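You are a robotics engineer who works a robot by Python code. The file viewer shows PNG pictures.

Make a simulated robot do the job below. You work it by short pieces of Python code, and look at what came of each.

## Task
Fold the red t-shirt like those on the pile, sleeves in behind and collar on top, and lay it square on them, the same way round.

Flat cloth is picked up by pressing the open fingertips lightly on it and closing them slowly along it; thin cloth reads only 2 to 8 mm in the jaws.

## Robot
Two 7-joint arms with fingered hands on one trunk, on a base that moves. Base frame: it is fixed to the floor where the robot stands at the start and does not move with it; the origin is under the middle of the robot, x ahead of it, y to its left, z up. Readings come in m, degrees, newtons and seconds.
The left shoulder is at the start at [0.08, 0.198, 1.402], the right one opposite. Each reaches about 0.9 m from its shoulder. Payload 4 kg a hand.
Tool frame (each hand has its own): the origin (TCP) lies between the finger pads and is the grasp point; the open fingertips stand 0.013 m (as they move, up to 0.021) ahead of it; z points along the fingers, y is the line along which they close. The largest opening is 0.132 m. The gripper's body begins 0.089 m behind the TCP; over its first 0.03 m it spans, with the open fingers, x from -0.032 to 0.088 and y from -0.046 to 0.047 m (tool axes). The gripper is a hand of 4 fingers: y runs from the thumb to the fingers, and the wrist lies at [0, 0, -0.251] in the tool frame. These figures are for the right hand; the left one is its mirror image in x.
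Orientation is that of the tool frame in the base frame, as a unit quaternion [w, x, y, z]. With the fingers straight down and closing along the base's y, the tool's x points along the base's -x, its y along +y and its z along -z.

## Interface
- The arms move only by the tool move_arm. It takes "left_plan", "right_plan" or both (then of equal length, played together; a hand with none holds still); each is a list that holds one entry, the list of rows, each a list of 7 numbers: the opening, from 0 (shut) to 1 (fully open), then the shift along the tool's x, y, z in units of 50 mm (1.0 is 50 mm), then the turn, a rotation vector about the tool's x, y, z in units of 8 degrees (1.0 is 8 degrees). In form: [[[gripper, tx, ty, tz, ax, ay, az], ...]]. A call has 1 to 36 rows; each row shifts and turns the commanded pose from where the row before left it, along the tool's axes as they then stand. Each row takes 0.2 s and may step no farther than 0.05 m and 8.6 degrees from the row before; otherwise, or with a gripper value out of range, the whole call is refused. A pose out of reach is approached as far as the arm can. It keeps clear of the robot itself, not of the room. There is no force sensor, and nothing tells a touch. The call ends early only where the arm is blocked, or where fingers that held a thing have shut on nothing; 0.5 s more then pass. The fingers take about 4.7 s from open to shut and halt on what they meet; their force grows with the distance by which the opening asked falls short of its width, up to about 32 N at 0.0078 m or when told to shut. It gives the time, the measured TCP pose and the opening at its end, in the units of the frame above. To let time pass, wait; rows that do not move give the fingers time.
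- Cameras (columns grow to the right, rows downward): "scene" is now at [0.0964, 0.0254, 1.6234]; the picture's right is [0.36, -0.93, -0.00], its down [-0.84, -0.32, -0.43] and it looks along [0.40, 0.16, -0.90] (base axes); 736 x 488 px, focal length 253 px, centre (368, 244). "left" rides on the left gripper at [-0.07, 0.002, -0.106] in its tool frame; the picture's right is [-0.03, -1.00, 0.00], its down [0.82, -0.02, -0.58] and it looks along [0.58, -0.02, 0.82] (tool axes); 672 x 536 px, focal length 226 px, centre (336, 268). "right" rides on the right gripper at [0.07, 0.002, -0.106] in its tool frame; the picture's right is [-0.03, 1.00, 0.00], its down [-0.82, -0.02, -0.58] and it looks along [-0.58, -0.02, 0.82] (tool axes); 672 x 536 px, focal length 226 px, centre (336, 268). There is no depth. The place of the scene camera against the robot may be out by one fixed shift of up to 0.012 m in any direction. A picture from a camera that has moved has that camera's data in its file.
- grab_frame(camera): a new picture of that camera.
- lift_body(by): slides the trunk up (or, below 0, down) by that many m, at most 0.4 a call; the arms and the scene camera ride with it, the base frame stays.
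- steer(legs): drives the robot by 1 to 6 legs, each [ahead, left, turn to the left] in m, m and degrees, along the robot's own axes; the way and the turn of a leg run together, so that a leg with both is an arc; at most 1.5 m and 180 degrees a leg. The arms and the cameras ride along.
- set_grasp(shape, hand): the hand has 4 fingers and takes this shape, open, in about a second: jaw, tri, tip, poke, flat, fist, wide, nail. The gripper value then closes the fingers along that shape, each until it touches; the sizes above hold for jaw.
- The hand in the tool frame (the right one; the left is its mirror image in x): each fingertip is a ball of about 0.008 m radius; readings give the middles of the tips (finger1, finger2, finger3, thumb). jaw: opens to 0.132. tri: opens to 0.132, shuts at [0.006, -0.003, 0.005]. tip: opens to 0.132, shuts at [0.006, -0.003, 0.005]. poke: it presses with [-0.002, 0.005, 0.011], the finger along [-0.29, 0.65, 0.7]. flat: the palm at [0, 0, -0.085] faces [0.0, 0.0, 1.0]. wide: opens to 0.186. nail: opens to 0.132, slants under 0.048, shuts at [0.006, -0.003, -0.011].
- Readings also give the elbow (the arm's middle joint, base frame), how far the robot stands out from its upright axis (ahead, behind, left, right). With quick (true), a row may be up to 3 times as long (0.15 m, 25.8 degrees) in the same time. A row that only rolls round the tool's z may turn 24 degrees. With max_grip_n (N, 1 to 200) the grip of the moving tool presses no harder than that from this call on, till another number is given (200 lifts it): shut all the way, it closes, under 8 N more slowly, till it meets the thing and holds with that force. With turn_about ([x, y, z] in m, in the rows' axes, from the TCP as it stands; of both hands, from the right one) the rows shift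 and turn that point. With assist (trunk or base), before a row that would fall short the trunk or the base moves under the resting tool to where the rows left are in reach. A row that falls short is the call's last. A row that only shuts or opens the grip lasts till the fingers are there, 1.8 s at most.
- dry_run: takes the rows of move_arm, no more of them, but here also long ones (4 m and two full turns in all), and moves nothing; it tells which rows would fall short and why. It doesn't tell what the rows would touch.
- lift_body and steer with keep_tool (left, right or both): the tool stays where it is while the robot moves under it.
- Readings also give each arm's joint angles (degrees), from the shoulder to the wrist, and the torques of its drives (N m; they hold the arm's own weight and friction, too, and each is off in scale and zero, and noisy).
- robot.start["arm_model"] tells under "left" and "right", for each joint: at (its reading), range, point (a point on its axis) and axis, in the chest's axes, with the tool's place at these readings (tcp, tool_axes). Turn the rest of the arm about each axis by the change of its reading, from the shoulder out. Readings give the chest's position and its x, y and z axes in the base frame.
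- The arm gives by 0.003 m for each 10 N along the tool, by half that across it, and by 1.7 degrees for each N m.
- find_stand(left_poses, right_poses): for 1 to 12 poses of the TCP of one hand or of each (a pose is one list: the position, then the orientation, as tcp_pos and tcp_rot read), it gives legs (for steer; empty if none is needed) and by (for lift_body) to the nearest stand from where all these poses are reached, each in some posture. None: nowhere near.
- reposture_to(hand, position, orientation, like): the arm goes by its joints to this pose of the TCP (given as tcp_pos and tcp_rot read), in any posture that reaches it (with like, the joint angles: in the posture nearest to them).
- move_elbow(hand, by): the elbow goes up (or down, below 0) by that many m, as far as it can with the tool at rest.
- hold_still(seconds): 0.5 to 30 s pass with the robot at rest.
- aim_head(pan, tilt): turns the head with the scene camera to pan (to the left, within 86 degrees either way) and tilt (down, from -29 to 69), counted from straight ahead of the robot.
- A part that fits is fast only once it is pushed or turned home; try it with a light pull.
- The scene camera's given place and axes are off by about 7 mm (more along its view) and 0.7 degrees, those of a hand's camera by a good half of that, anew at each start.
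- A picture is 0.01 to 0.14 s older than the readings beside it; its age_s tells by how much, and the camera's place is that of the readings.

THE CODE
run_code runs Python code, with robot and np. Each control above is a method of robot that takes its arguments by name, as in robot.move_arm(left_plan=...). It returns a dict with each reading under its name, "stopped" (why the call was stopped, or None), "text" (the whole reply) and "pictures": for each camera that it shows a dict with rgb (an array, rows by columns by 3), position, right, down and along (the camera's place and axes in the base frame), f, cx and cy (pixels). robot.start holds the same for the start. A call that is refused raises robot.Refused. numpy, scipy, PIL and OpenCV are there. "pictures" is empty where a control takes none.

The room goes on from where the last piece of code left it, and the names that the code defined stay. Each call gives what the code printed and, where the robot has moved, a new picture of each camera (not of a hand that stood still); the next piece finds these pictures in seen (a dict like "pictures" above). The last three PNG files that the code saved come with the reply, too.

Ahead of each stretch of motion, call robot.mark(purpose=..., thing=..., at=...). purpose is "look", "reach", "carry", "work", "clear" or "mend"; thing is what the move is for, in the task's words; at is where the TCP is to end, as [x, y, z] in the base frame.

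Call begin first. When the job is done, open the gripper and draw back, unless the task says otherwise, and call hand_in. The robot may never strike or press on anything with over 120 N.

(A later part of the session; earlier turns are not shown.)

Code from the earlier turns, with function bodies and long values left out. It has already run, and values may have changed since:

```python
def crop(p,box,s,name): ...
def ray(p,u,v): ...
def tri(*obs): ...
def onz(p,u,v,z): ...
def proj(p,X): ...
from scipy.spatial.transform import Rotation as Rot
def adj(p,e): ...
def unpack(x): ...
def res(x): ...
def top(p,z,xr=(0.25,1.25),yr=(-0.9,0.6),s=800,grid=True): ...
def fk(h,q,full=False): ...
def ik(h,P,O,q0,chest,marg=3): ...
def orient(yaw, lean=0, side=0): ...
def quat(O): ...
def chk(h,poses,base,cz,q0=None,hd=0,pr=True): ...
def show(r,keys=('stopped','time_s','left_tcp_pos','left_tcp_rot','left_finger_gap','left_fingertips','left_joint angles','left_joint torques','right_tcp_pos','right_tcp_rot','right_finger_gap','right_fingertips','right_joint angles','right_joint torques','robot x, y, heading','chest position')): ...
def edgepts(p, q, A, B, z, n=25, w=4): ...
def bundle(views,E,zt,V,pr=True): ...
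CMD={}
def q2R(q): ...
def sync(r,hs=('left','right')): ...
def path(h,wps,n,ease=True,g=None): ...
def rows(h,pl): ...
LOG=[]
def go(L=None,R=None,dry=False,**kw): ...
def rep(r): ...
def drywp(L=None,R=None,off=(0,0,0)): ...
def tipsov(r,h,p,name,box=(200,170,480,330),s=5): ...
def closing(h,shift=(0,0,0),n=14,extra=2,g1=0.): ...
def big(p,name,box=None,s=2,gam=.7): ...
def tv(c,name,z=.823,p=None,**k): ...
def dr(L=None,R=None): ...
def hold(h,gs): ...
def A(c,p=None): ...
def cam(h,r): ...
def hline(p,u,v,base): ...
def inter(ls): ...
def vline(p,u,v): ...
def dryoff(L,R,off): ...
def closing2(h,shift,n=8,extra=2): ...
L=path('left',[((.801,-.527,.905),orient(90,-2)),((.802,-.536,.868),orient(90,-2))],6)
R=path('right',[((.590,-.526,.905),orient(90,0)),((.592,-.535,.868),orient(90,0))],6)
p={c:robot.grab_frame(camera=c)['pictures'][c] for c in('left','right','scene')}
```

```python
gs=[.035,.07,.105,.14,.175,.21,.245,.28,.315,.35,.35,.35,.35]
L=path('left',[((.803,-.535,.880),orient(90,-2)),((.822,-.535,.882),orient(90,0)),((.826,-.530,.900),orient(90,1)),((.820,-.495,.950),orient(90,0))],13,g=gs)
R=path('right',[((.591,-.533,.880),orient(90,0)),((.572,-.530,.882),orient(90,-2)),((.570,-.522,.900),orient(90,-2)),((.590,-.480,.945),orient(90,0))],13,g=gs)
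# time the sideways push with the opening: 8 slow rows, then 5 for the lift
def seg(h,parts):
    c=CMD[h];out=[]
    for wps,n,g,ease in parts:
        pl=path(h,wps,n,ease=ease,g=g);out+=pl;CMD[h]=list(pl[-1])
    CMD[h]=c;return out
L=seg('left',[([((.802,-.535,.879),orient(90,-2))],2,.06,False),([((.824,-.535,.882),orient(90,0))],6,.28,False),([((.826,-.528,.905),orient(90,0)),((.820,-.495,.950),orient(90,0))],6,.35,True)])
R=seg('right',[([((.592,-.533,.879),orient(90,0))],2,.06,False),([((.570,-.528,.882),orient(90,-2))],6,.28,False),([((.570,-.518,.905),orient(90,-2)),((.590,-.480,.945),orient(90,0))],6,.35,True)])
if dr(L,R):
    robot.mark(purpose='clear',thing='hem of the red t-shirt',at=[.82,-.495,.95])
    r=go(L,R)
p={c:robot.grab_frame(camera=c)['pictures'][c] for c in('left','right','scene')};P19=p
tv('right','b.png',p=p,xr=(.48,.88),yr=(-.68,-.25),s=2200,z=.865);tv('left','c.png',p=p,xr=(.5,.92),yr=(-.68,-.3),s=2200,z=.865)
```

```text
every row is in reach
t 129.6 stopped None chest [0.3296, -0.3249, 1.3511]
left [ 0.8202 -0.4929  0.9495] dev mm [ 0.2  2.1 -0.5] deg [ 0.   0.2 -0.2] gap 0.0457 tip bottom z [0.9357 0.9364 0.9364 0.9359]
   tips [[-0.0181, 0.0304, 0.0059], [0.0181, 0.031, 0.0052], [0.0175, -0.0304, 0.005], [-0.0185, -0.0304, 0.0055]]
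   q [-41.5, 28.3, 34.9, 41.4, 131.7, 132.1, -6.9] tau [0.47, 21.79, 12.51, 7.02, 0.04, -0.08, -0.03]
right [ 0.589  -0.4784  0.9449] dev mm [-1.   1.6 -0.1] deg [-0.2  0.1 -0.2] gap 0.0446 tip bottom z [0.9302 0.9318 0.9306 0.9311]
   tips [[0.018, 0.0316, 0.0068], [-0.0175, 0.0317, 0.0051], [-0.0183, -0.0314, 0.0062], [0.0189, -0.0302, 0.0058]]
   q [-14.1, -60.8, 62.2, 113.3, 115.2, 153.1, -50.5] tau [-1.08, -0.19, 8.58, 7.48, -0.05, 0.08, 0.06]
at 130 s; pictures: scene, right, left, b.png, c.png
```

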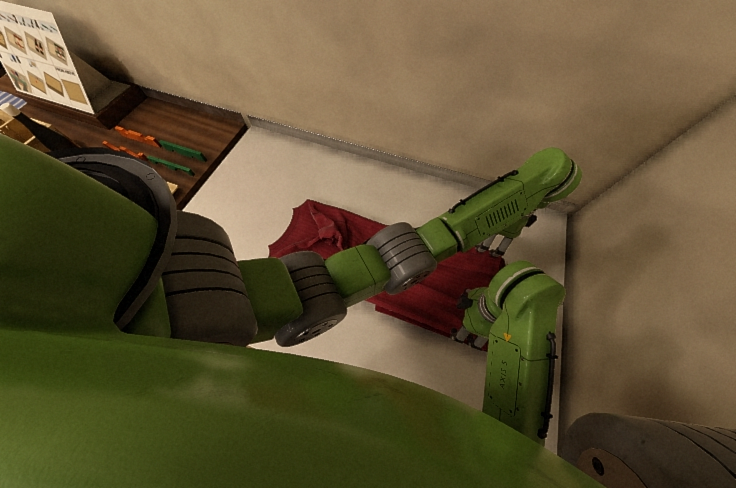

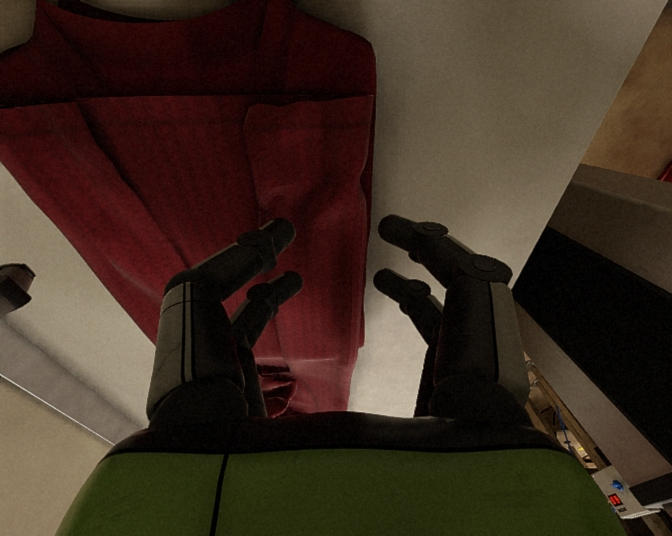

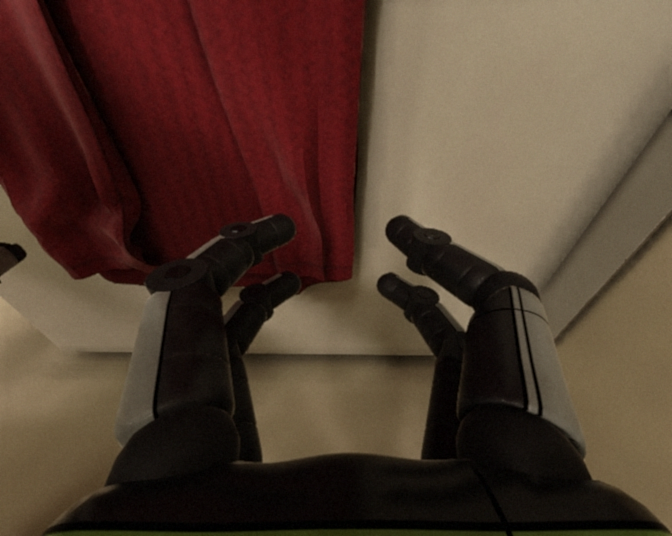

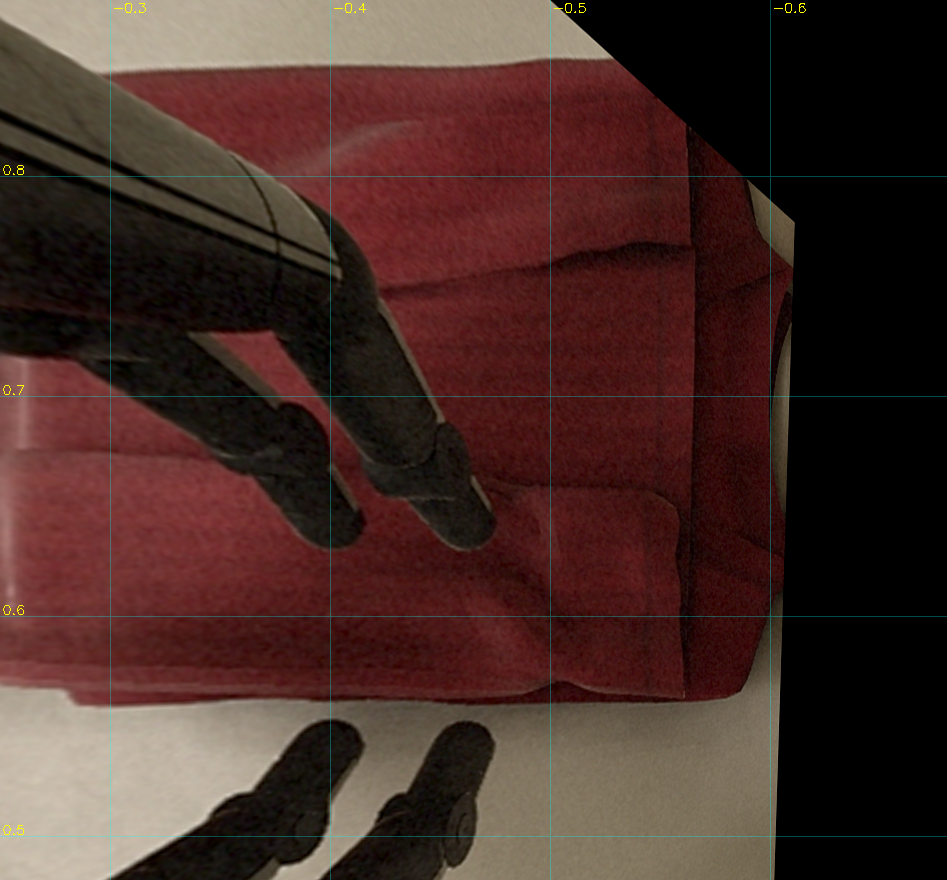

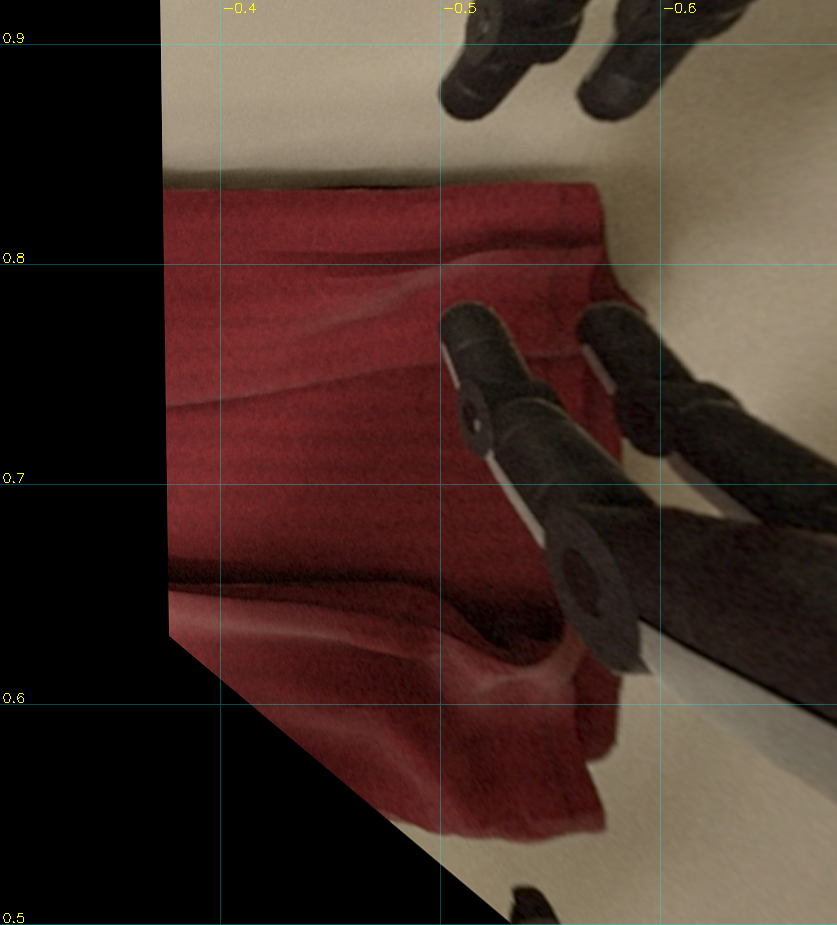

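```python
P={c:robot.grab_frame(camera=c)['pictures'][c] for c in ['scene','left','right']}
from PIL import Image
for c in P: Image.fromarray(P[c]['rgb']).save(f'/tmp/{c}.png')
```

```text
at 130 s; pictures: scene.png, left.png, right.png
```

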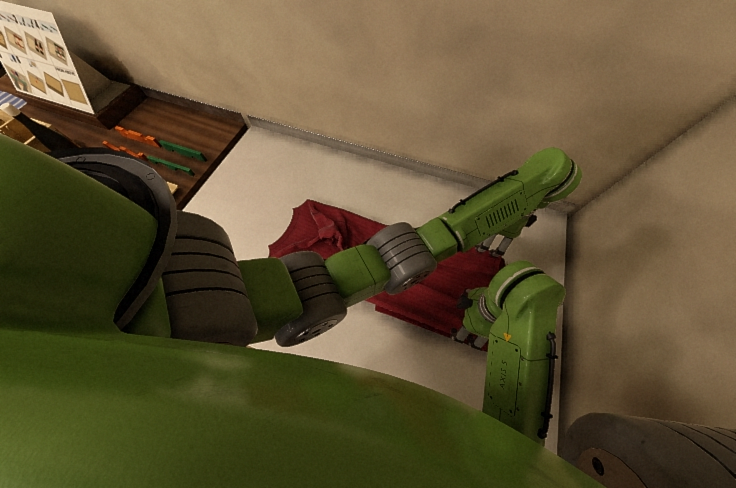

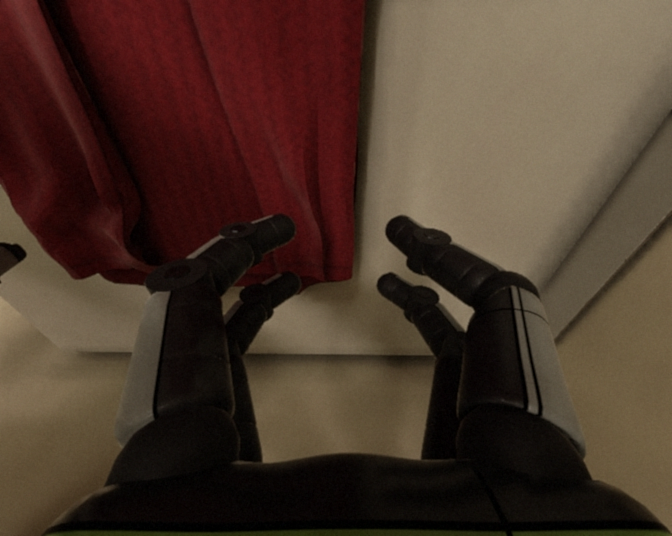

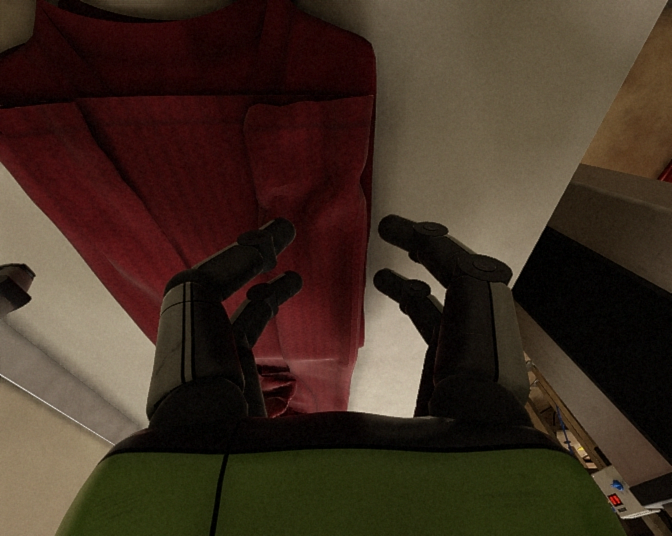

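```python
r=LOG[-1]
print({k:r[k] for k in r if k not in('pictures','text')})
for h in ('left','right'):
    print(h,[ (j['range']) for j in robot.start['arm_model'][h]['joints']] if 'joints' in robot.start['arm_model'][h] else robot.start['arm_model'][h])
qL=r['left_joint angles'];qR=r['right_joint angles']
B=(0.325,0.165)
for y0 in (90,-90):
    print('left start yaw',y0)
    chk('left',[((0.812,0.06,0.8345),orient(y0,-4)),((0.79,-0.02,0.98),orient(y0+45,-8)),((0.79,-0.09,1.04),orient(y0+90,-10)),((0.80,-0.15,0.98),orient(y0+135,-8)),((0.81,-0.197,0.9),orient(y0+180,-4))],B,1.351,np.r_[qL[:6],qL[6]+(y0-90)*0.9],hd=-25)
chk('right',[((0.616,0.072,0.8345),orient(90,4)),((0.63,-0.02,0.98),orient(45,8)),((0.63,-0.09,1.04),orient(0,10)),((0.62,-0.15,0.98),orient(-45,8)),((0.61,-0.197,0.9),orient(-90,4))],B,1.351,qR,hd=-25)
```

```text
{'stopped': None, 'time_s': 129.6, 'left_tcp_pos': [0.8202, -0.4929, 0.9495], 'left_tcp_rot': [-0.001, -0.706, 0.708, 0.001], 'left_finger_gap': 0.0457, 'left_shape': 'jaw', 'left_fingertips': [[-0.0181, 0.0304, 0.0059], [0.0181, 0.031, 0.0052], [0.0175, -0.0304, 0.005], [-0.0185, -0.0304, 0.0055]], 'left_joint angles': [-41.5, 28.3, 34.9, 41.4, 131.7, 132.1, -6.9], 'left_joint torques': [0.47, 21.79, 12.51, 7.02, 0.04, -0.08, -0.03], 'left_elbow': [0.592, -0.289, 1.16], 'right_tcp_pos': [0.589, -0.4784, 0.9449], 'right_tcp_rot': [-0.002, -0.706, 0.708, -0.001], 'right_finger_gap': 0.0446, 'right_shape': 'jaw', 'right_fingertips': [[0.018, 0.0316, 0.0068], [-0.0175, 0.0317, 0.0051], [-0.0183, -0.0314, 0.0062], [0.0189, -0.0302, 0.0058]], 'right_joint angles': [-14.1, -60.8, 62.2, 113.3, 115.2, 153.1, -50.5], 'right_joint torques': [-1.08, -0.19, 8.58, 7.48, -0.05, 0.08, 0.06], 'right_elbow': [0.304, -0.547, 1.102], "left joints allow a turn about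 the tool's z of": [170.0, -180.0], "right joints allow a turn about the tool's z of": [230.0, -120.0], 'trunk travel left (down, up)': [-0.761, 0.079], 'robot x, y, heading': [0.3274, -0.3242, -0.3], 'stands out': [0.56, 0.28, 0.29, 0.3], 'chest position': [0.3296, -0.3249, 1.3511], 'chest axes': [[1.0, -0.002, -0.0013], [0.002, 1.0, 0.0012], [0.0013, -0.0012, 1.0]], 'head pan, tilt': [21.1, 64.4]}
left {'at': [-1.97, -59.95, 87.15, 85.67, 119.45, 148.46, -148.64], 'range': [[-107.0, 107.0], [-66.0, 124.0], [-26.0, 95.0], [2.0, 147.0], [-164.0, 164.0], [-164.0, 164.0], [-172.0, 172.0]], 'point': [[0.0791, 0.1973, 0.1003], [0.0792, 0.1973, 0.0002], [-0.0661, 0.2023, -0.084], [0.0428, 0.1986, -0.2168], [0.1467, 0.1951, -0.212], [0.3377, 0.1885, -0.1312], [0.3377, 0.1885, -0.2012]], 'axis': [[-0.0006, -0.0001, 1.0], [-0.0343, -0.9994, -0.0002], [-0.0343, -0.9994, -0.0002], [-0.0343, -0.9994, -0.0002], [-0.9206, 0.0317, -0.3892], [-0.7392, 0.4513, 0.4999], [-0.0004, -0.0001, 1.0]], 'slides': [False, False, False, False, False, False, False], 'tcp': [0.3378, 0.1885, -0.3826], 'tool_axes': [[-1.0, 0.0011, -0.0004], [0.0011, 1.0, 0.0001], [0.0004, 0.0001, -1.0]]}
right {'at': [-29.92, -58.79, 92.69, 84.13, 105.79, 163.86, 45.86], 'range': [[-107.0, 107.0], [-66.0, 124.0], [-26.0, 95.0], [2.0, 147.0], [-164.0, 164.0], [-164.0, 164.0], [-172.0, 172.0]], 'point': [[0.0791, -0.1977, 0.1002], [0.0792, -0.1977, 0.0002], [-0.0453, -0.2693, -0.0869], [0.0619, -0.2077, -0.2062], [0.1513, -0.1563, -0.192], [0.3099, -0.0649, -0.0944], [0.31, -0.065, -0.1644]], 'axis': [[0.0006, 0.0001, -1.0], [0.4987, -0.8668, 0.0002], [0.4987, -0.8668, 0.0002], [0.4987, -0.8668, 0.0002], [0.7648, 0.4402, 0.4704], [0.6049, 0.6197, -0.5001], [0.0007, -0.0006, -1.0]], 'slides': [False, False, False, False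, False, False, False], 'tcp': [0.3101, -0.0651, -0.3458], 'tool_axes': [[-1.0, 0.0023, -0.0007], [0.0023, 1.0, -0.0006], [0.0007, -0.0006, -1.0]]}
left start yaw 90
left [0.81 0.06 0.83] err 0.0 [-11  -2  39  63 136 129 -10] elbow [0.58 0.24 1.07]
left [ 0.79 -0.02  0.98] err 0.0 [-19   4  62  45 115 161  20] elbow [0.61 0.19 1.15]
left [ 0.79 -0.09  1.04] err 0.0 [-24  23  60  28 117 161  71] elbow [0.64 0.13 1.21]
left [ 0.8  -0.15  0.98] err 0.0 [-27  40  28  36 133 139 136] elbow [0.65 0.09 1.19]
left [ 0.81 -0.2   0.9 ] err 84.9 [-29  51 -12  69 124 147 169] elbow [0.64 0.1  1.14]
left start yaw -90
left [0.81 0.06 0.83] err 20.5 [ -13  -15   88    5  151   96 -169] elbow [0.58 0.23 1.18]
left [ 0.79 -0.02  0.98] err 0.0 [ -19    1   91    5  139  129 -137] elbow [0.6  0.19 1.23]
left [ 0.79 -0.09  1.04] err 0.0 [-24  23  73   7 132 142 -95] elbow [0.63 0.14 1.25]
left [ 0.8  -0.15  0.98] err 0.0 [-27  38  42  18 140 129 -38] elbow [0.65 0.09 1.22]
left [ 0.81 -0.2   0.9 ] err 0.0 [-31  69  -8  19 153  98  25] elbow [0.66 0.05 1.24]
right [0.62 0.07 0.83] err 0.0 [-48 -26  41  89 135 125 -21] elbow [ 0.32 -0.05  1.05]
right [ 0.63 -0.02  0.98] err 0.0 [-31 -40  70  92 115 152 -14] elbow [ 0.32 -0.05  1.1 ]
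right [ 0.63 -0.09  1.04] err 0.0 [-16 -47  87  87 110 161  11] elbow [ 0.32 -0.05  1.13]
right [ 0.62 -0.15  0.98] err 0.0 [ -4 -34  64  95 112 161  45] elbow [ 0.33 -0.05  1.08]
right [ 0.61 -0.2   0.9 ] err 0.0 [  3 -21  39  98 121 149  92] elbow [ 0.34 -0.06  1.05]
at 130 s; pictures: none, as the robot has not moved
```

```python
prev=None
for r_ in LOG:
    b=r_.get('robot x, y, heading')
    if b is not None and (prev is None or np.abs(np.array(b)-prev).max()>0.02): print(r_['time_s'],b);prev=np.array(b)
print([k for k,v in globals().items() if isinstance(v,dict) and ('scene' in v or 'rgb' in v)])
for c in ('scene','left','right'):
    big(robot.start['pictures'][c],f'/tmp/s_{c}.png',s=2,gam=.55)
```

```text
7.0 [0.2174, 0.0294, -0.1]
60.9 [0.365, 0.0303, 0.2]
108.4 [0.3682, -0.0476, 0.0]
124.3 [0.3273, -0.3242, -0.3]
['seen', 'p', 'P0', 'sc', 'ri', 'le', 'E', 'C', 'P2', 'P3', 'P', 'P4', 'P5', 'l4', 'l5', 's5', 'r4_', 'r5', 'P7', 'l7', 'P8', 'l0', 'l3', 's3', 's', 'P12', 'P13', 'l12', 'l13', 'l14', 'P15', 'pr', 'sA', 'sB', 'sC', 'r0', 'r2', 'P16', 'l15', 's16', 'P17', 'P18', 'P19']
at 130 s; pictures: s_scene.png, s_left.png, s_right.png
```

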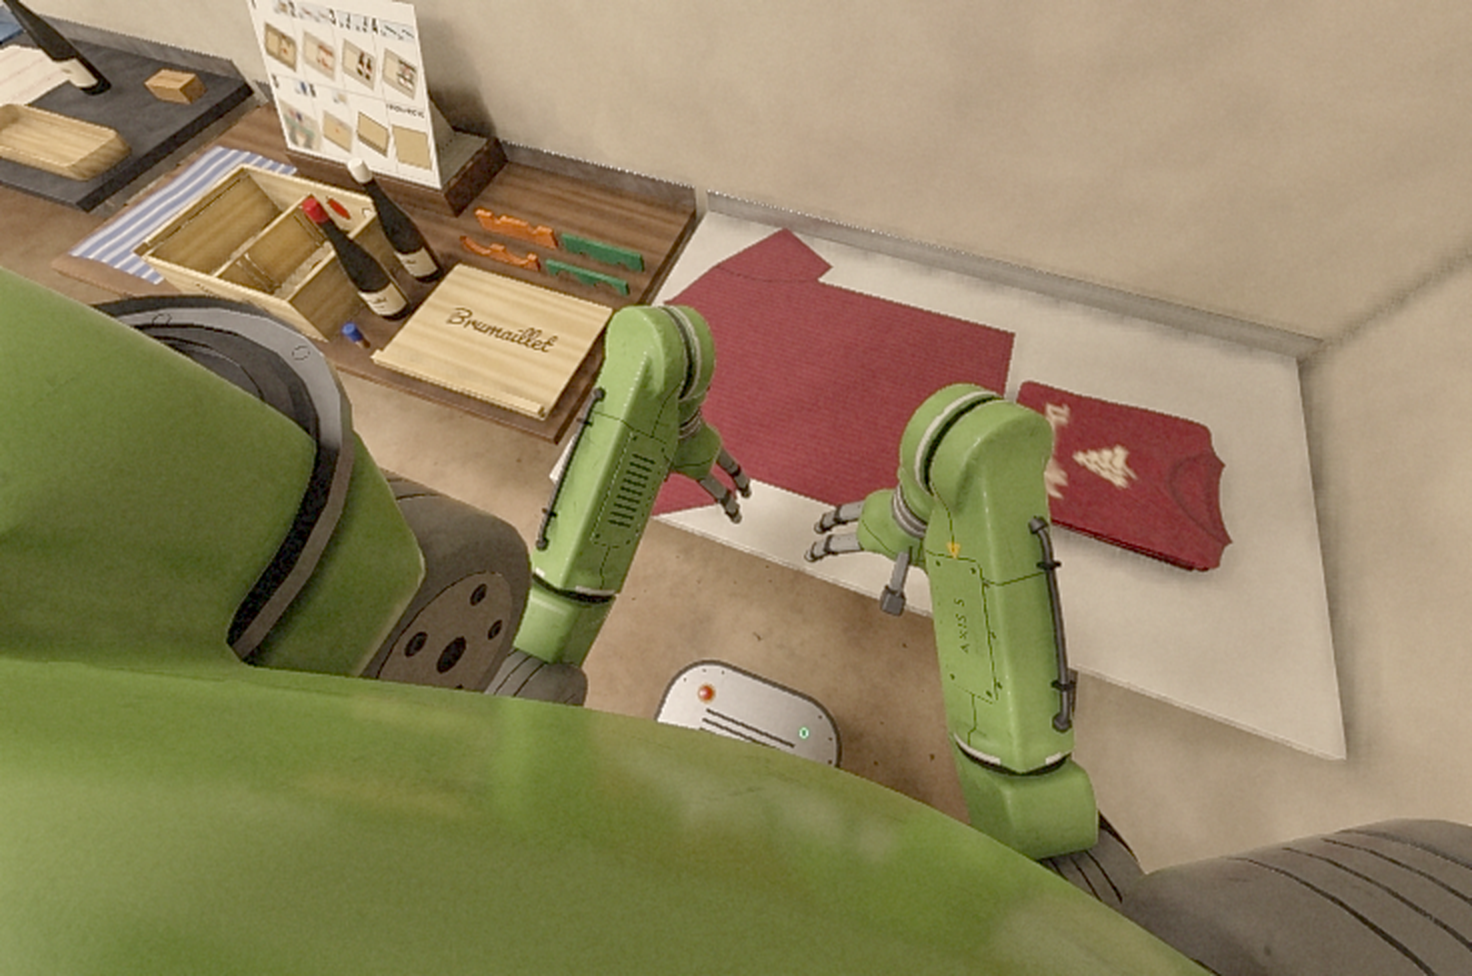

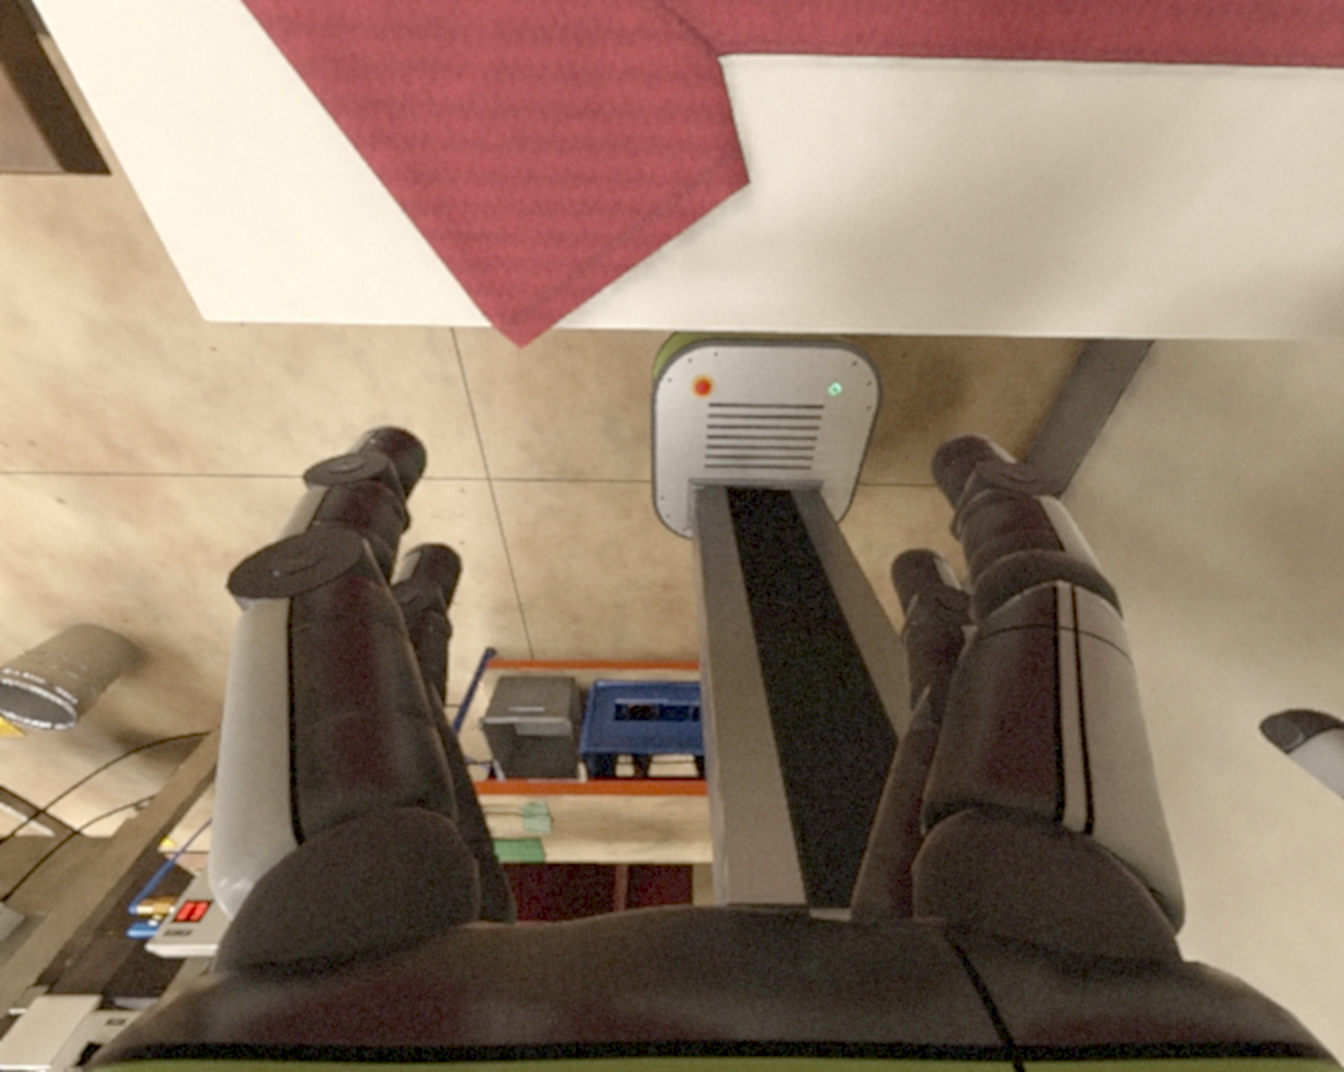

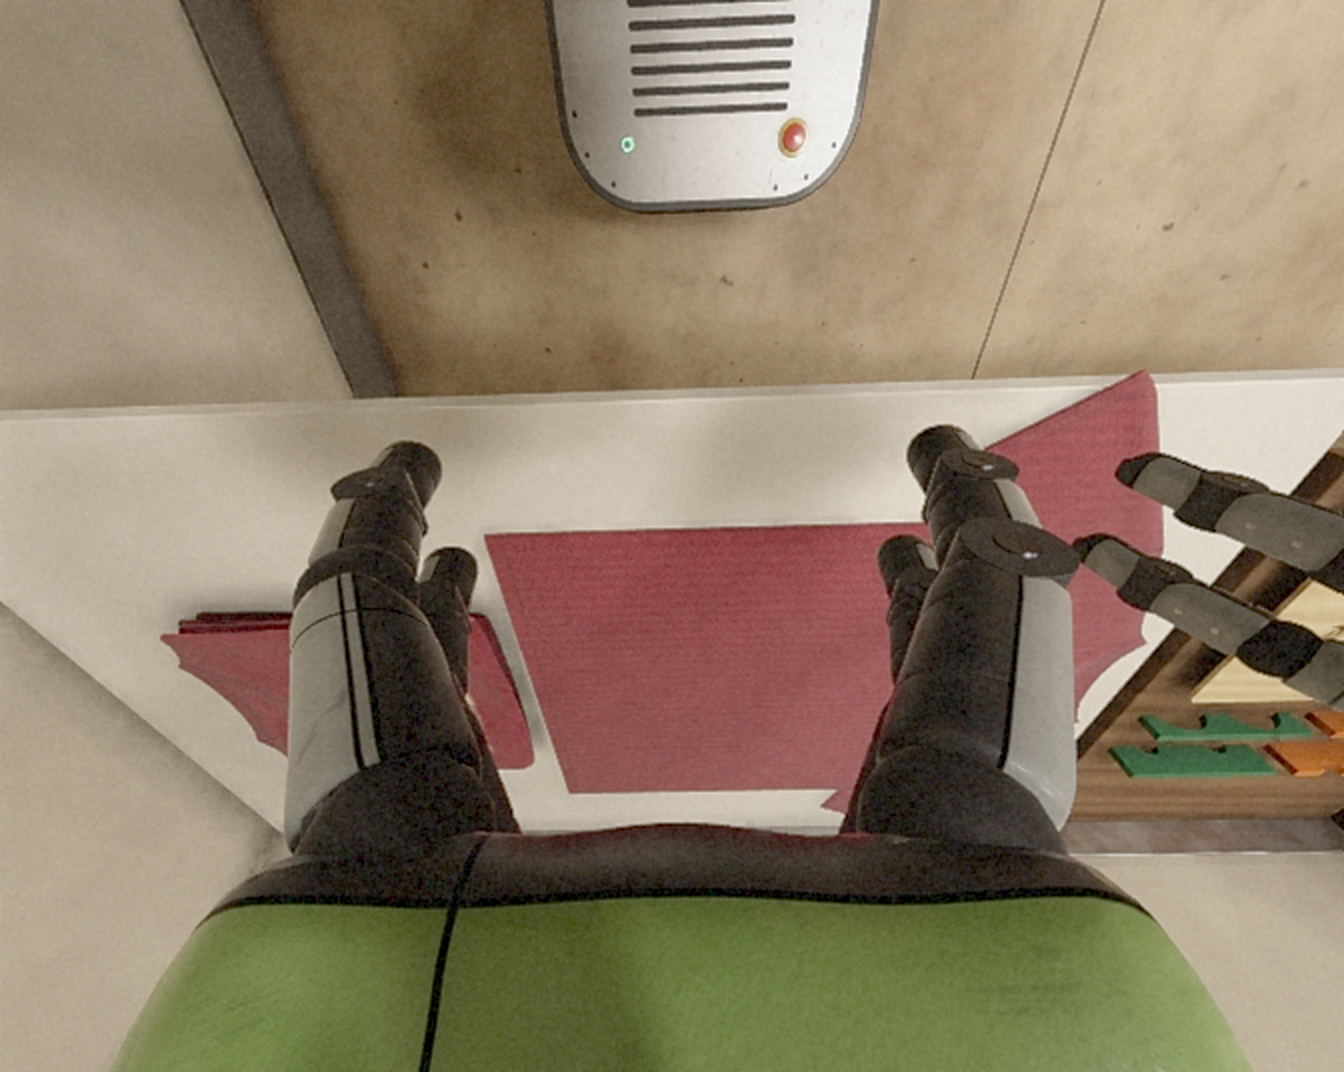

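```python
def arc(b,t):
    th=np.radians(t[2]-b[2]);d=Rot.from_euler('z',-b[2],degrees=True).as_matrix()[:2,:2]@(np.array(t[:2])-b[:2])
    if abs(th)<1e-4: return [float(d[0]),float(d[1]),0.]
    M=np.array([[np.sin(th)/th,-(1-np.cos(th))/th],[(1-np.cos(th))/th,np.sin(th)/th]])
    a=np.linalg.solve(M,d);return [float(a[0]),float(a[1]),float(np.degrees(th))]
b=np.array(LOG[-1]['robot x, y, heading'])
leg=arc(b,(0.32,0.165,-25));print(leg)
robot.mark(purpose='reach',thing='shoulder corners of the red t-shirt',at=[0.815,0.06,0.835])
r=robot.steer(legs=[leg]);LOG.append(r);sync(r);rep(r);print(r['robot x, y, heading'],r['head pan, tilt'])
```

```text
[-0.1152429449875451, 0.4794082942388002, -24.7]
t 133.1 stopped None chest [0.3185, 0.1602, 1.3511]
left [ 0.6941 -0.1978  0.9499] dev mm [0. 0. 0.] deg [0. 0. 0.] gap 0.0457 tip bottom z [0.9361 0.9369 0.9368 0.9362]
   tips [[-0.0181, 0.0304, 0.0059], [0.0181, 0.031, 0.0052], [0.0175, -0.0304, 0.005], [-0.0185, -0.0304, 0.0055]]
   q [-41.5, 28.3, 34.9, 41.4, 131.7, 132.1, -6.9] tau [-0.26, 22.68, 12.13, 6.4, 0.06, -0.11, 0.03]
right [ 0.4904 -0.0878  0.945 ] dev mm [0. 0. 0.] deg [0. 0. 0.] gap 0.0446 tip bottom z [0.9302 0.9318 0.9308 0.9313]
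   tips [[0.018, 0.0316, 0.0068], [-0.0175, 0.0317, 0.0051], [-0.0183, -0.0314, 0.0062], [0.0189, -0.0302, 0.0058]]
   q [-14.2, -60.6, 62.1, 113.2, 115.2, 153.1, -50.4] tau [0.21, -0.06, 8.88, 6.93, 0.0, 0.07, 0.09]
[0.3206, 0.1627, -24.8] [21.1, 64.4]
at 133 s; pictures: scene, right, left
```

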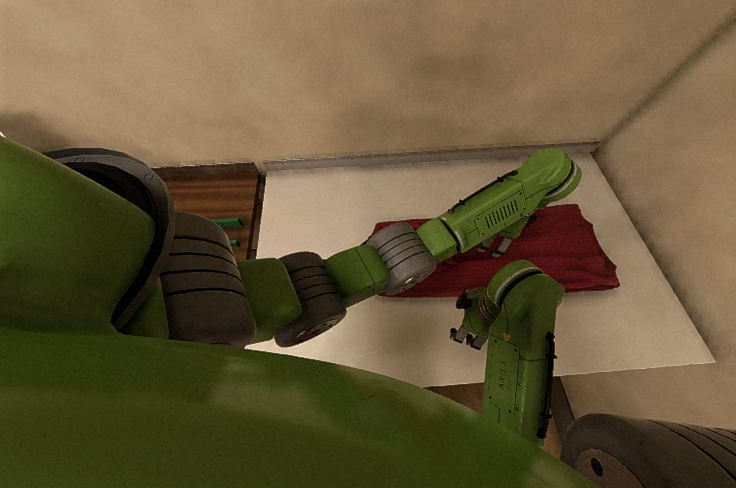

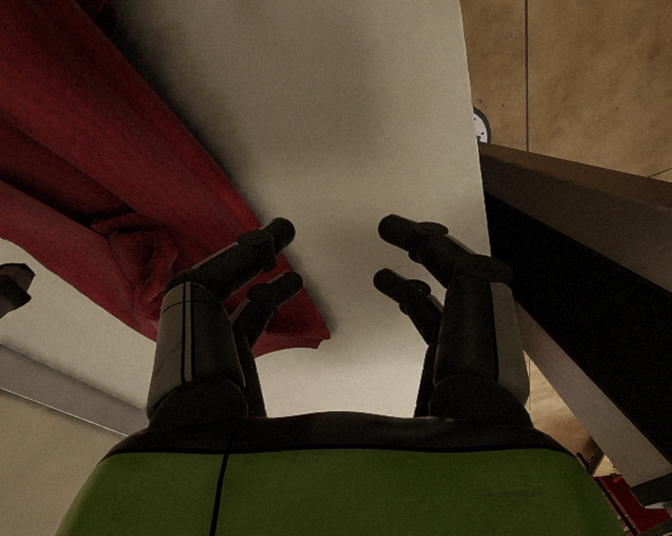

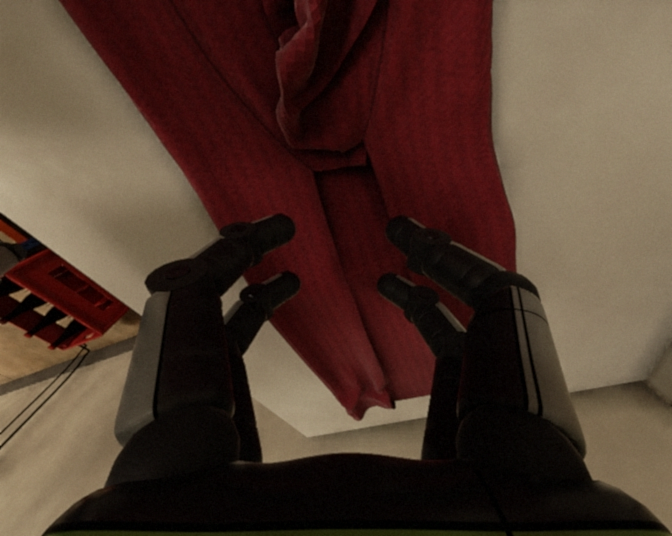

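```python
L=path('left',[((0.785,-0.03,0.945),orient(82,-2)),((0.82,0.056,0.895),orient(90,-4))],12,g=0.40)
R=path('right',[((0.57,0.015,0.94),orient(82,2)),((0.613,0.068,0.895),orient(90,4))],12,g=0.40)
if dr(L,R): r=go(L,R)
```

```text
every row is in reach
t 136.5 stopped None chest [0.3194, 0.1607, 1.3513]
left [0.8206 0.0549 0.8954] dev mm [ 0.6 -1.1  0.4] deg [-0.1 -0.  -0.4] gap 0.0508 tip bottom z [0.8846 0.8847 0.8798 0.8801]
   tips [[-0.0179, 0.035, 0.0052], [0.0176, 0.0343, 0.0051], [0.0181, -0.0337, 0.0053], [-0.0189, -0.0344, 0.0049]]
   q [-9.8, -2.6, 49.2, 60.1, 127.3, 141.6, -20.1] tau [-0.27, 15.22, 11.42, 6.35, -0.09, 0.12, 0.03]
right [0.6132 0.0672 0.8949] dev mm [ 0.2 -0.8 -0.1] deg [-0.1  0.2 -0.2] gap 0.0511 tip bottom z [0.8786 0.8799 0.8834 0.8842]
   tips [[0.0181, 0.0339, 0.0061], [-0.0183, 0.0338, 0.0047], [-0.0181, -0.0334, 0.0057], [0.0185, -0.0335, 0.005]]
   q [-47.4, -29.9, 52.9, 89.0, 125.1, 139.1, -31.0] tau [-0.52, 3.95, 12.34, 7.42, -0.21, 0.14, 0.16]
at 137 s; pictures: scene, right, left
```

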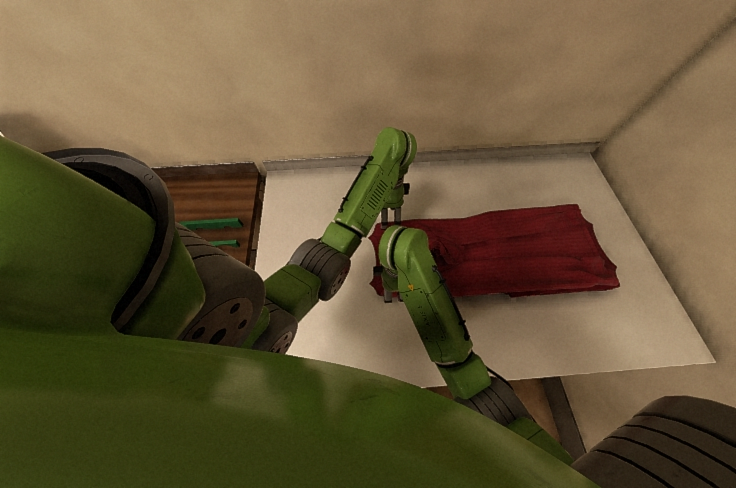

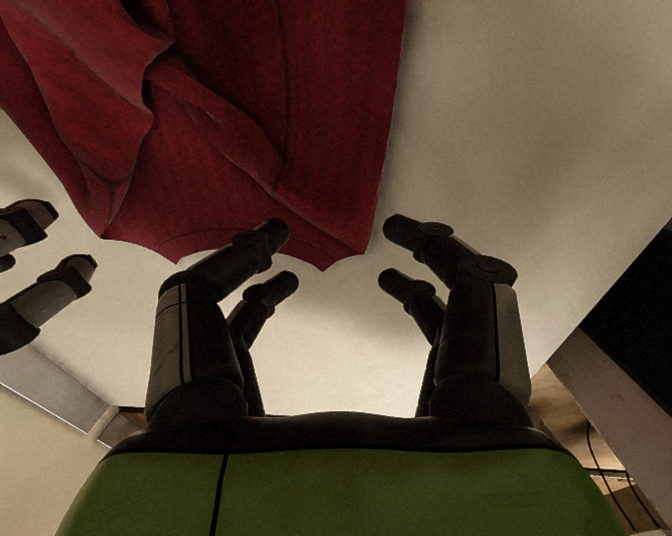

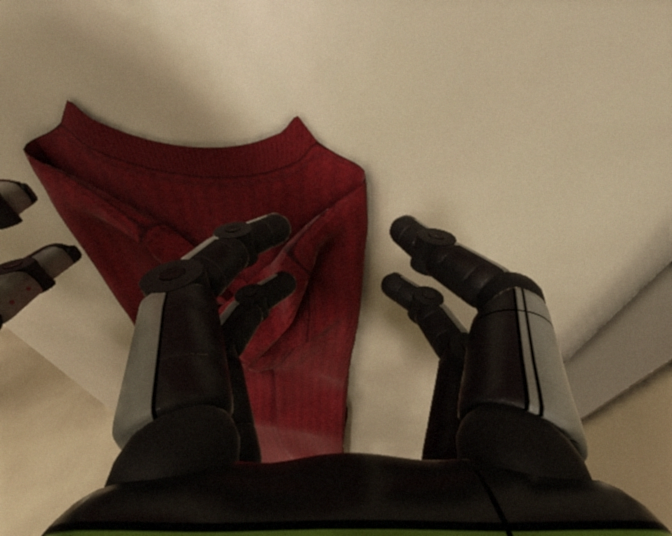

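```python
P20=dict(seen)
l,rr=A('left'),A('right')
print('far corner',tri((l,364,168),(rr,104,238)))
print('near corner',tri((l,25,149),(rr,364,254)))
print('far neck',tri((l,298,116),(rr,177,264)))
print('near neck',tri((l,68,100),(rr,324,271)))
print('far edge',[onz(l,u,v,.828) for u,v in[(364,168),(367,200),(365,240),(361,290),(352,350),(346,410)]])
print('near edge',[onz(rr,u,v,.828) for u,v in[(364,254),(375,220),(384,170),(392,110),(400,50),(406,5)]])
big(seen['left'],'/tmp/a.png',box=(0,60,460,470),s=3,gam=.55)
big(seen['right'],'/tmp/b.png',box=(0,0,460,330),s=3,gam=.55)
tv('scene','/tmp/c.png',z=.865,xr=(0.45,0.95),yr=(-0.72,0.2),s=1200)
```

```text
far corner (array([0.8372, 0.0874, 0.8327]), [0.0041, 0.0041])
near corner (array([0.5953, 0.0989, 0.8351]), [0.0002, 0.0002])
far neck (array([0.7901, 0.12  , 0.8234]), [0.0, 0.0])
near neck (array([0.6345, 0.1273, 0.8227]), [0.0002, 0.0002])
far edge [array([0.8354, 0.0901, 0.828 ]), array([0.8395, 0.0675, 0.828 ]), array([0.8409, 0.0331, 0.828 ]), array([ 0.8416, -0.023 ,  0.828 ]), array([ 0.8377, -0.1223,  0.828 ]), array([ 0.836 , -0.2898,  0.828 ])]
near edge [array([0.5947, 0.1035, 0.828 ]), array([0.5867, 0.0697, 0.828 ]), array([0.5827, 0.0302, 0.828 ]), array([ 0.5808, -0.0063,  0.828 ]), array([ 0.5793, -0.0347,  0.828 ]), array([ 0.5784, -0.0521,  0.828 ])]
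at 137 s; pictures: a.png, b.png, c.png
```

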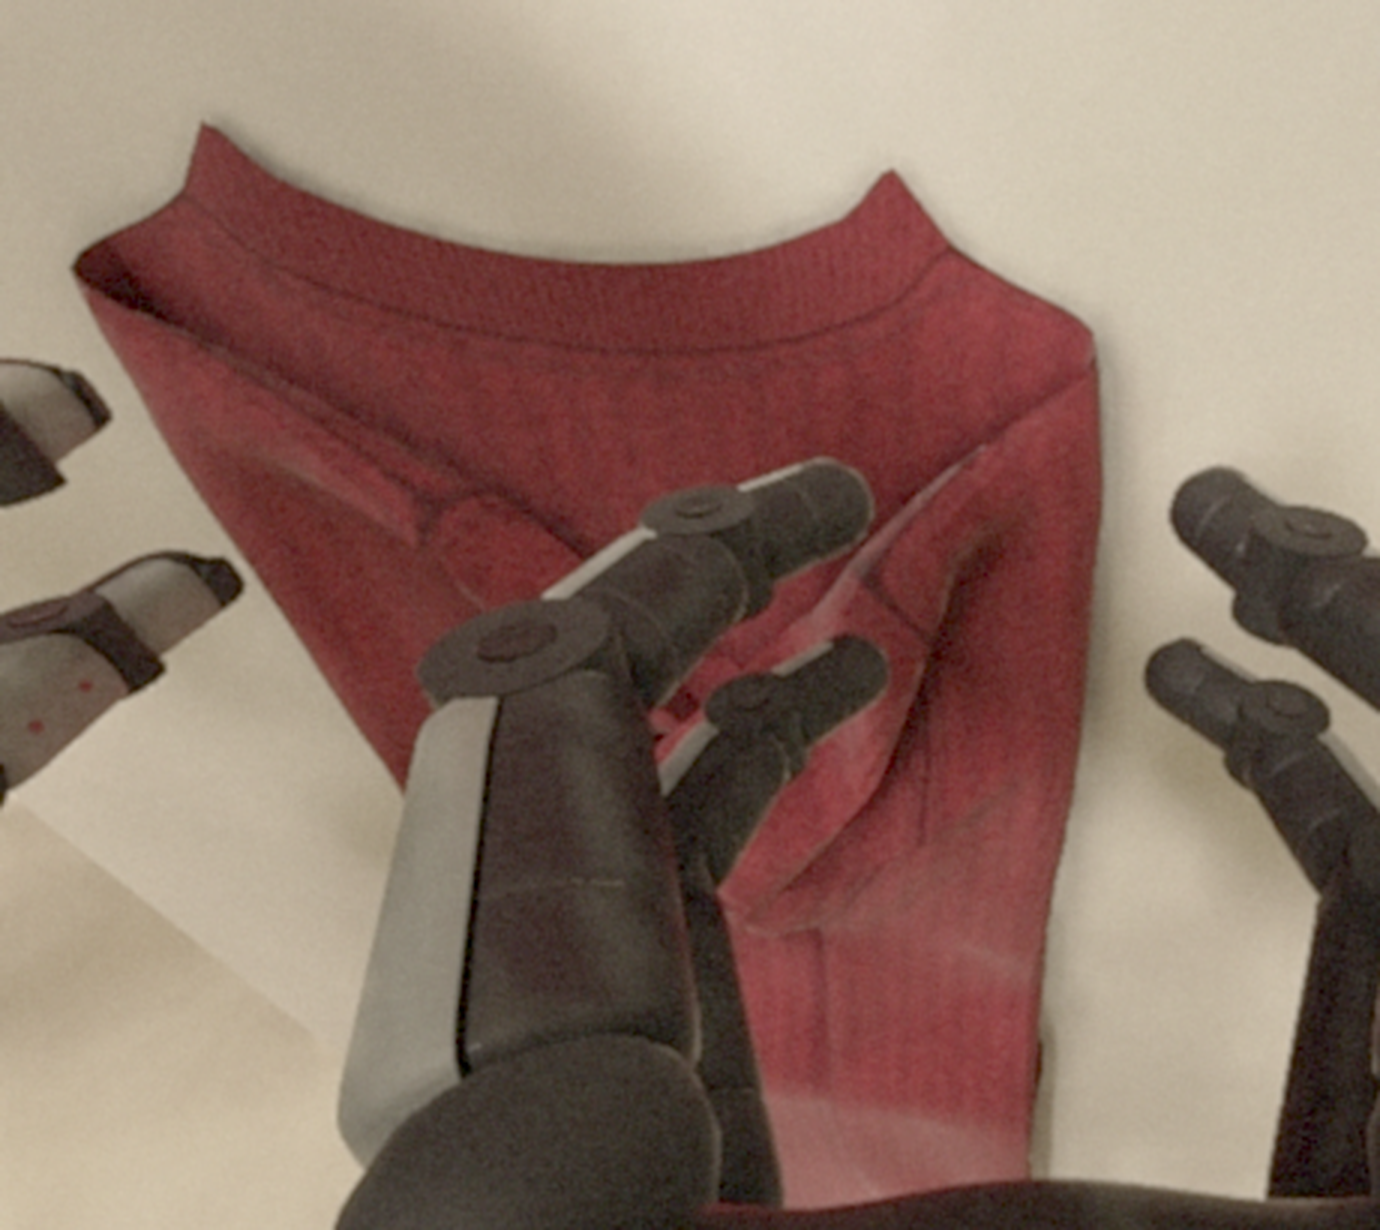

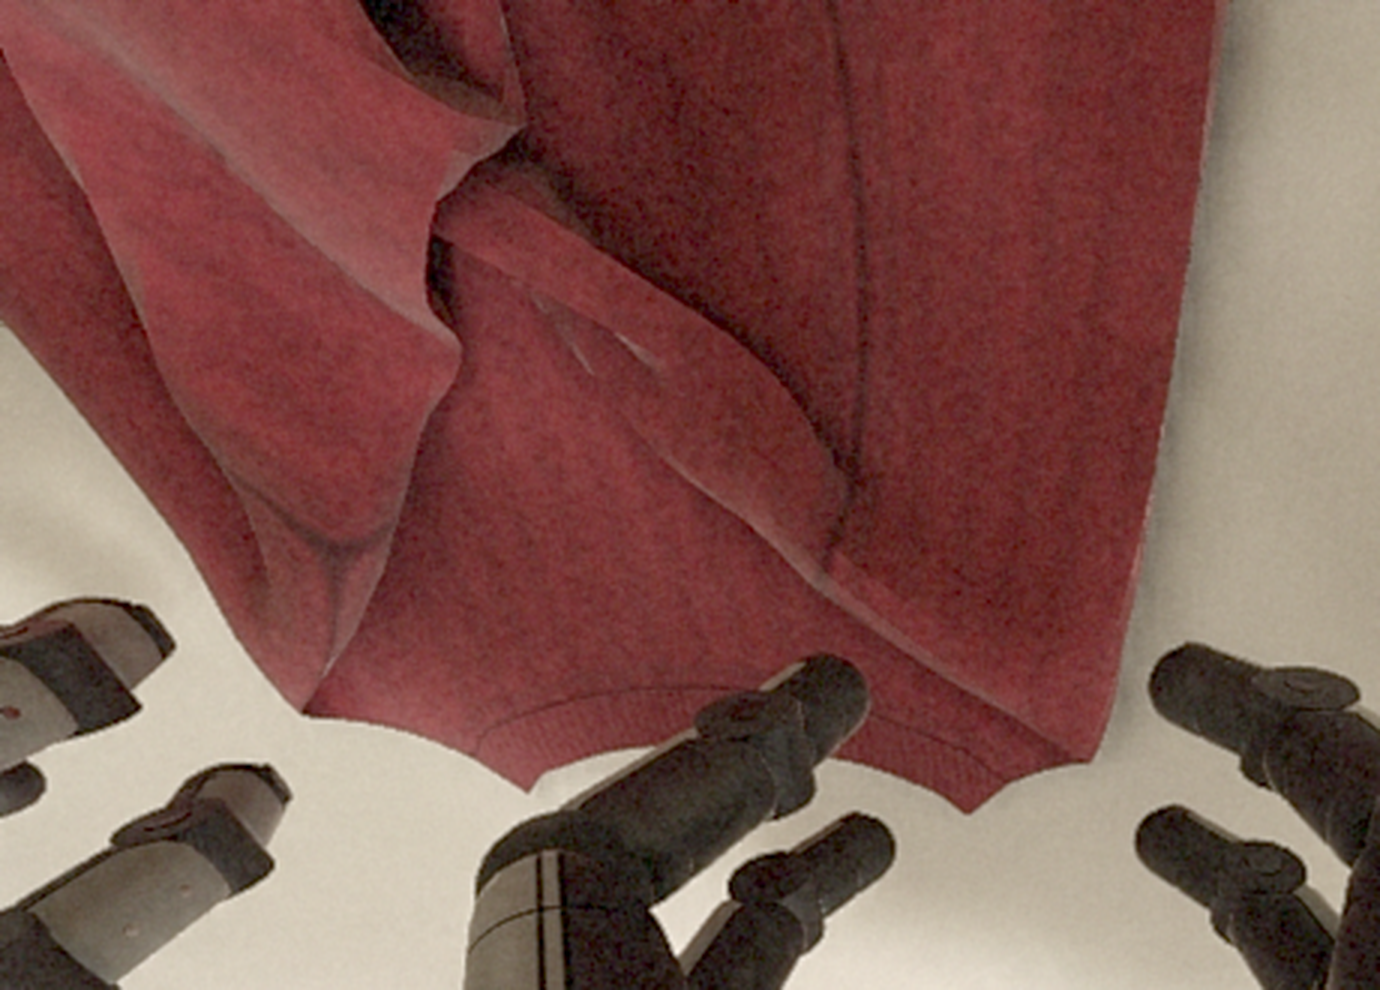

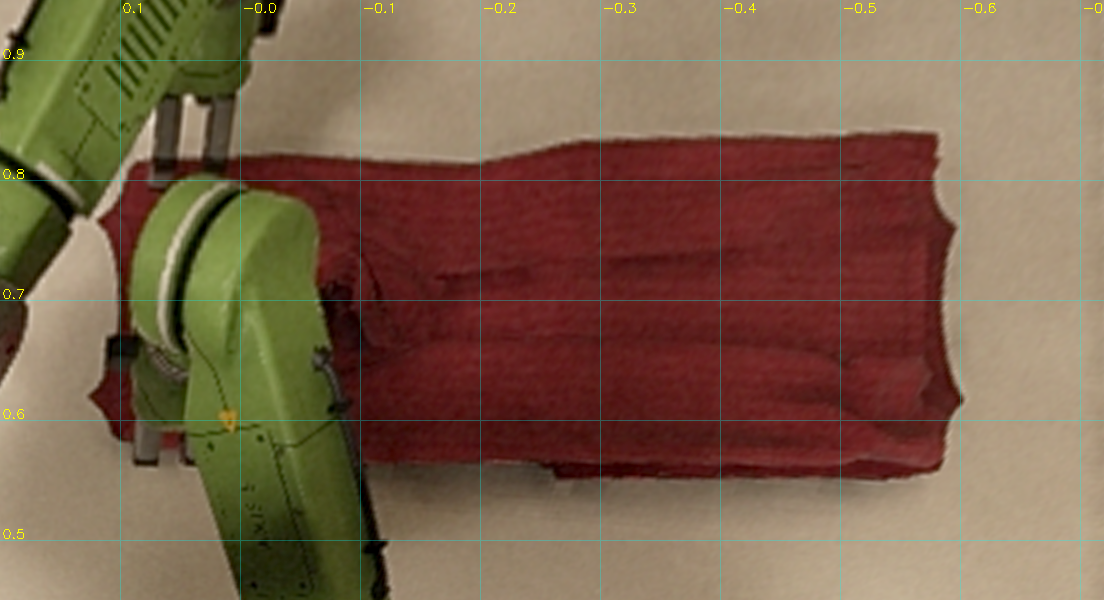

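```python
for r_ in LOG:
    if 108<r_['time_s']<131:
        print(r_['time_s'],r_['left_tcp_pos'],r_['left_finger_gap'],r_['right_tcp_pos'],r_['right_finger_gap'])
        print('    ',r_['left_fingertips'],r_['right_fingertips'])
l,rr=A('left'),A('right')
# far flap shoulder seam and bump
print(tri((l,287,250),(rr,130,182)))
print(tri((l,141,232),(rr,277,190)))
```

```text
108.4 [0.841, -0.2048, 0.8851] 0.0547 [0.618, -0.2038, 0.8852] 0.054
     [[-0.0173, 0.0358, 0.0041], [0.0185, 0.0364, 0.0049], [0.0178, -0.036, 0.0054], [-0.0197, -0.036, 0.0058]] [[0.0183, 0.0351, 0.0045], [-0.0185, 0.0361, 0.0055], [-0.0181, -0.0339, 0.0055], [0.0189, -0.0344, 0.0062]]
109.9 [0.8294, -0.209, 0.8361] 0.0551 [0.6369, -0.2067, 0.8366] 0.054
     [[-0.0173, 0.0358, 0.0041], [0.0185, 0.0364, 0.0049], [0.0178, -0.036, 0.0054], [-0.0197, -0.036, 0.0058]] [[0.0183, 0.0351, 0.0045], [-0.0185, 0.0361, 0.0055], [-0.0181, -0.0339, 0.0055], [0.0189, -0.0344, 0.0062]]
113.2 [0.8407, -0.2084, 0.8366] 0.0158 [0.6244, -0.207, 0.8366] 0.0169
     [[-0.0176, 0.0072, 0.0013], [0.0178, 0.0093, 0.002], [0.0174, -0.0086, 0.0019], [-0.0191, -0.0097, 0.0022]] [[0.0175, 0.0048, -0.0005], [-0.0182, 0.0093, 0.0015], [-0.0179, -0.0086, 0.0011], [0.0176, -0.0125, 0.0023]]
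117.5 [0.8385, -0.2311, 0.9414] 0.0155 [0.6266, -0.2302, 0.9426] 0.0169
     [[-0.0176, 0.0072, 0.0013], [0.0178, 0.0093, 0.002], [0.0174, -0.0086, 0.0019], [-0.0189, -0.0109, 0.0023]] [[0.0175, 0.0048, -0.0005], [-0.0182, 0.0093, 0.0015], [-0.0179, -0.0086, 0.0011], [0.0176, -0.0125, 0.0023]]
124.3 [0.8013, -0.5348, 0.8739] 0.0155 [0.5925, -0.5325, 0.874] 0.0169
     [[-0.0176, 0.0072, 0.0013], [0.0178, 0.0093, 0.002], [0.0174, -0.0086, 0.0019], [-0.0176, -0.0097, 0.0018]] [[0.0175, 0.0048, -0.0005], [-0.0182, 0.0093, 0.0015], [-0.0179, -0.0086, 0.0011], [0.0176, -0.0125, 0.0023]]
129.6 [0.8202, -0.4929, 0.9495] 0.0457 [0.589, -0.4784, 0.9449] 0.0446
     [[-0.0181, 0.0304, 0.0059], [0.0181, 0.031, 0.0052], [0.0175, -0.0304, 0.005], [-0.0185, -0.0304, 0.0055]] [[0.018, 0.0316, 0.0068], [-0.0175, 0.0317, 0.0051], [-0.0183, -0.0314, 0.0062], [0.0189, -0.0302, 0.0058]]
(array([0.7758, 0.0305, 0.8422]), [0.0019, 0.0019])
(array([0.6603, 0.0401, 0.8447]), [0.0015, 0.0015])
at 137 s; pictures: none, as the robot has not moved
```

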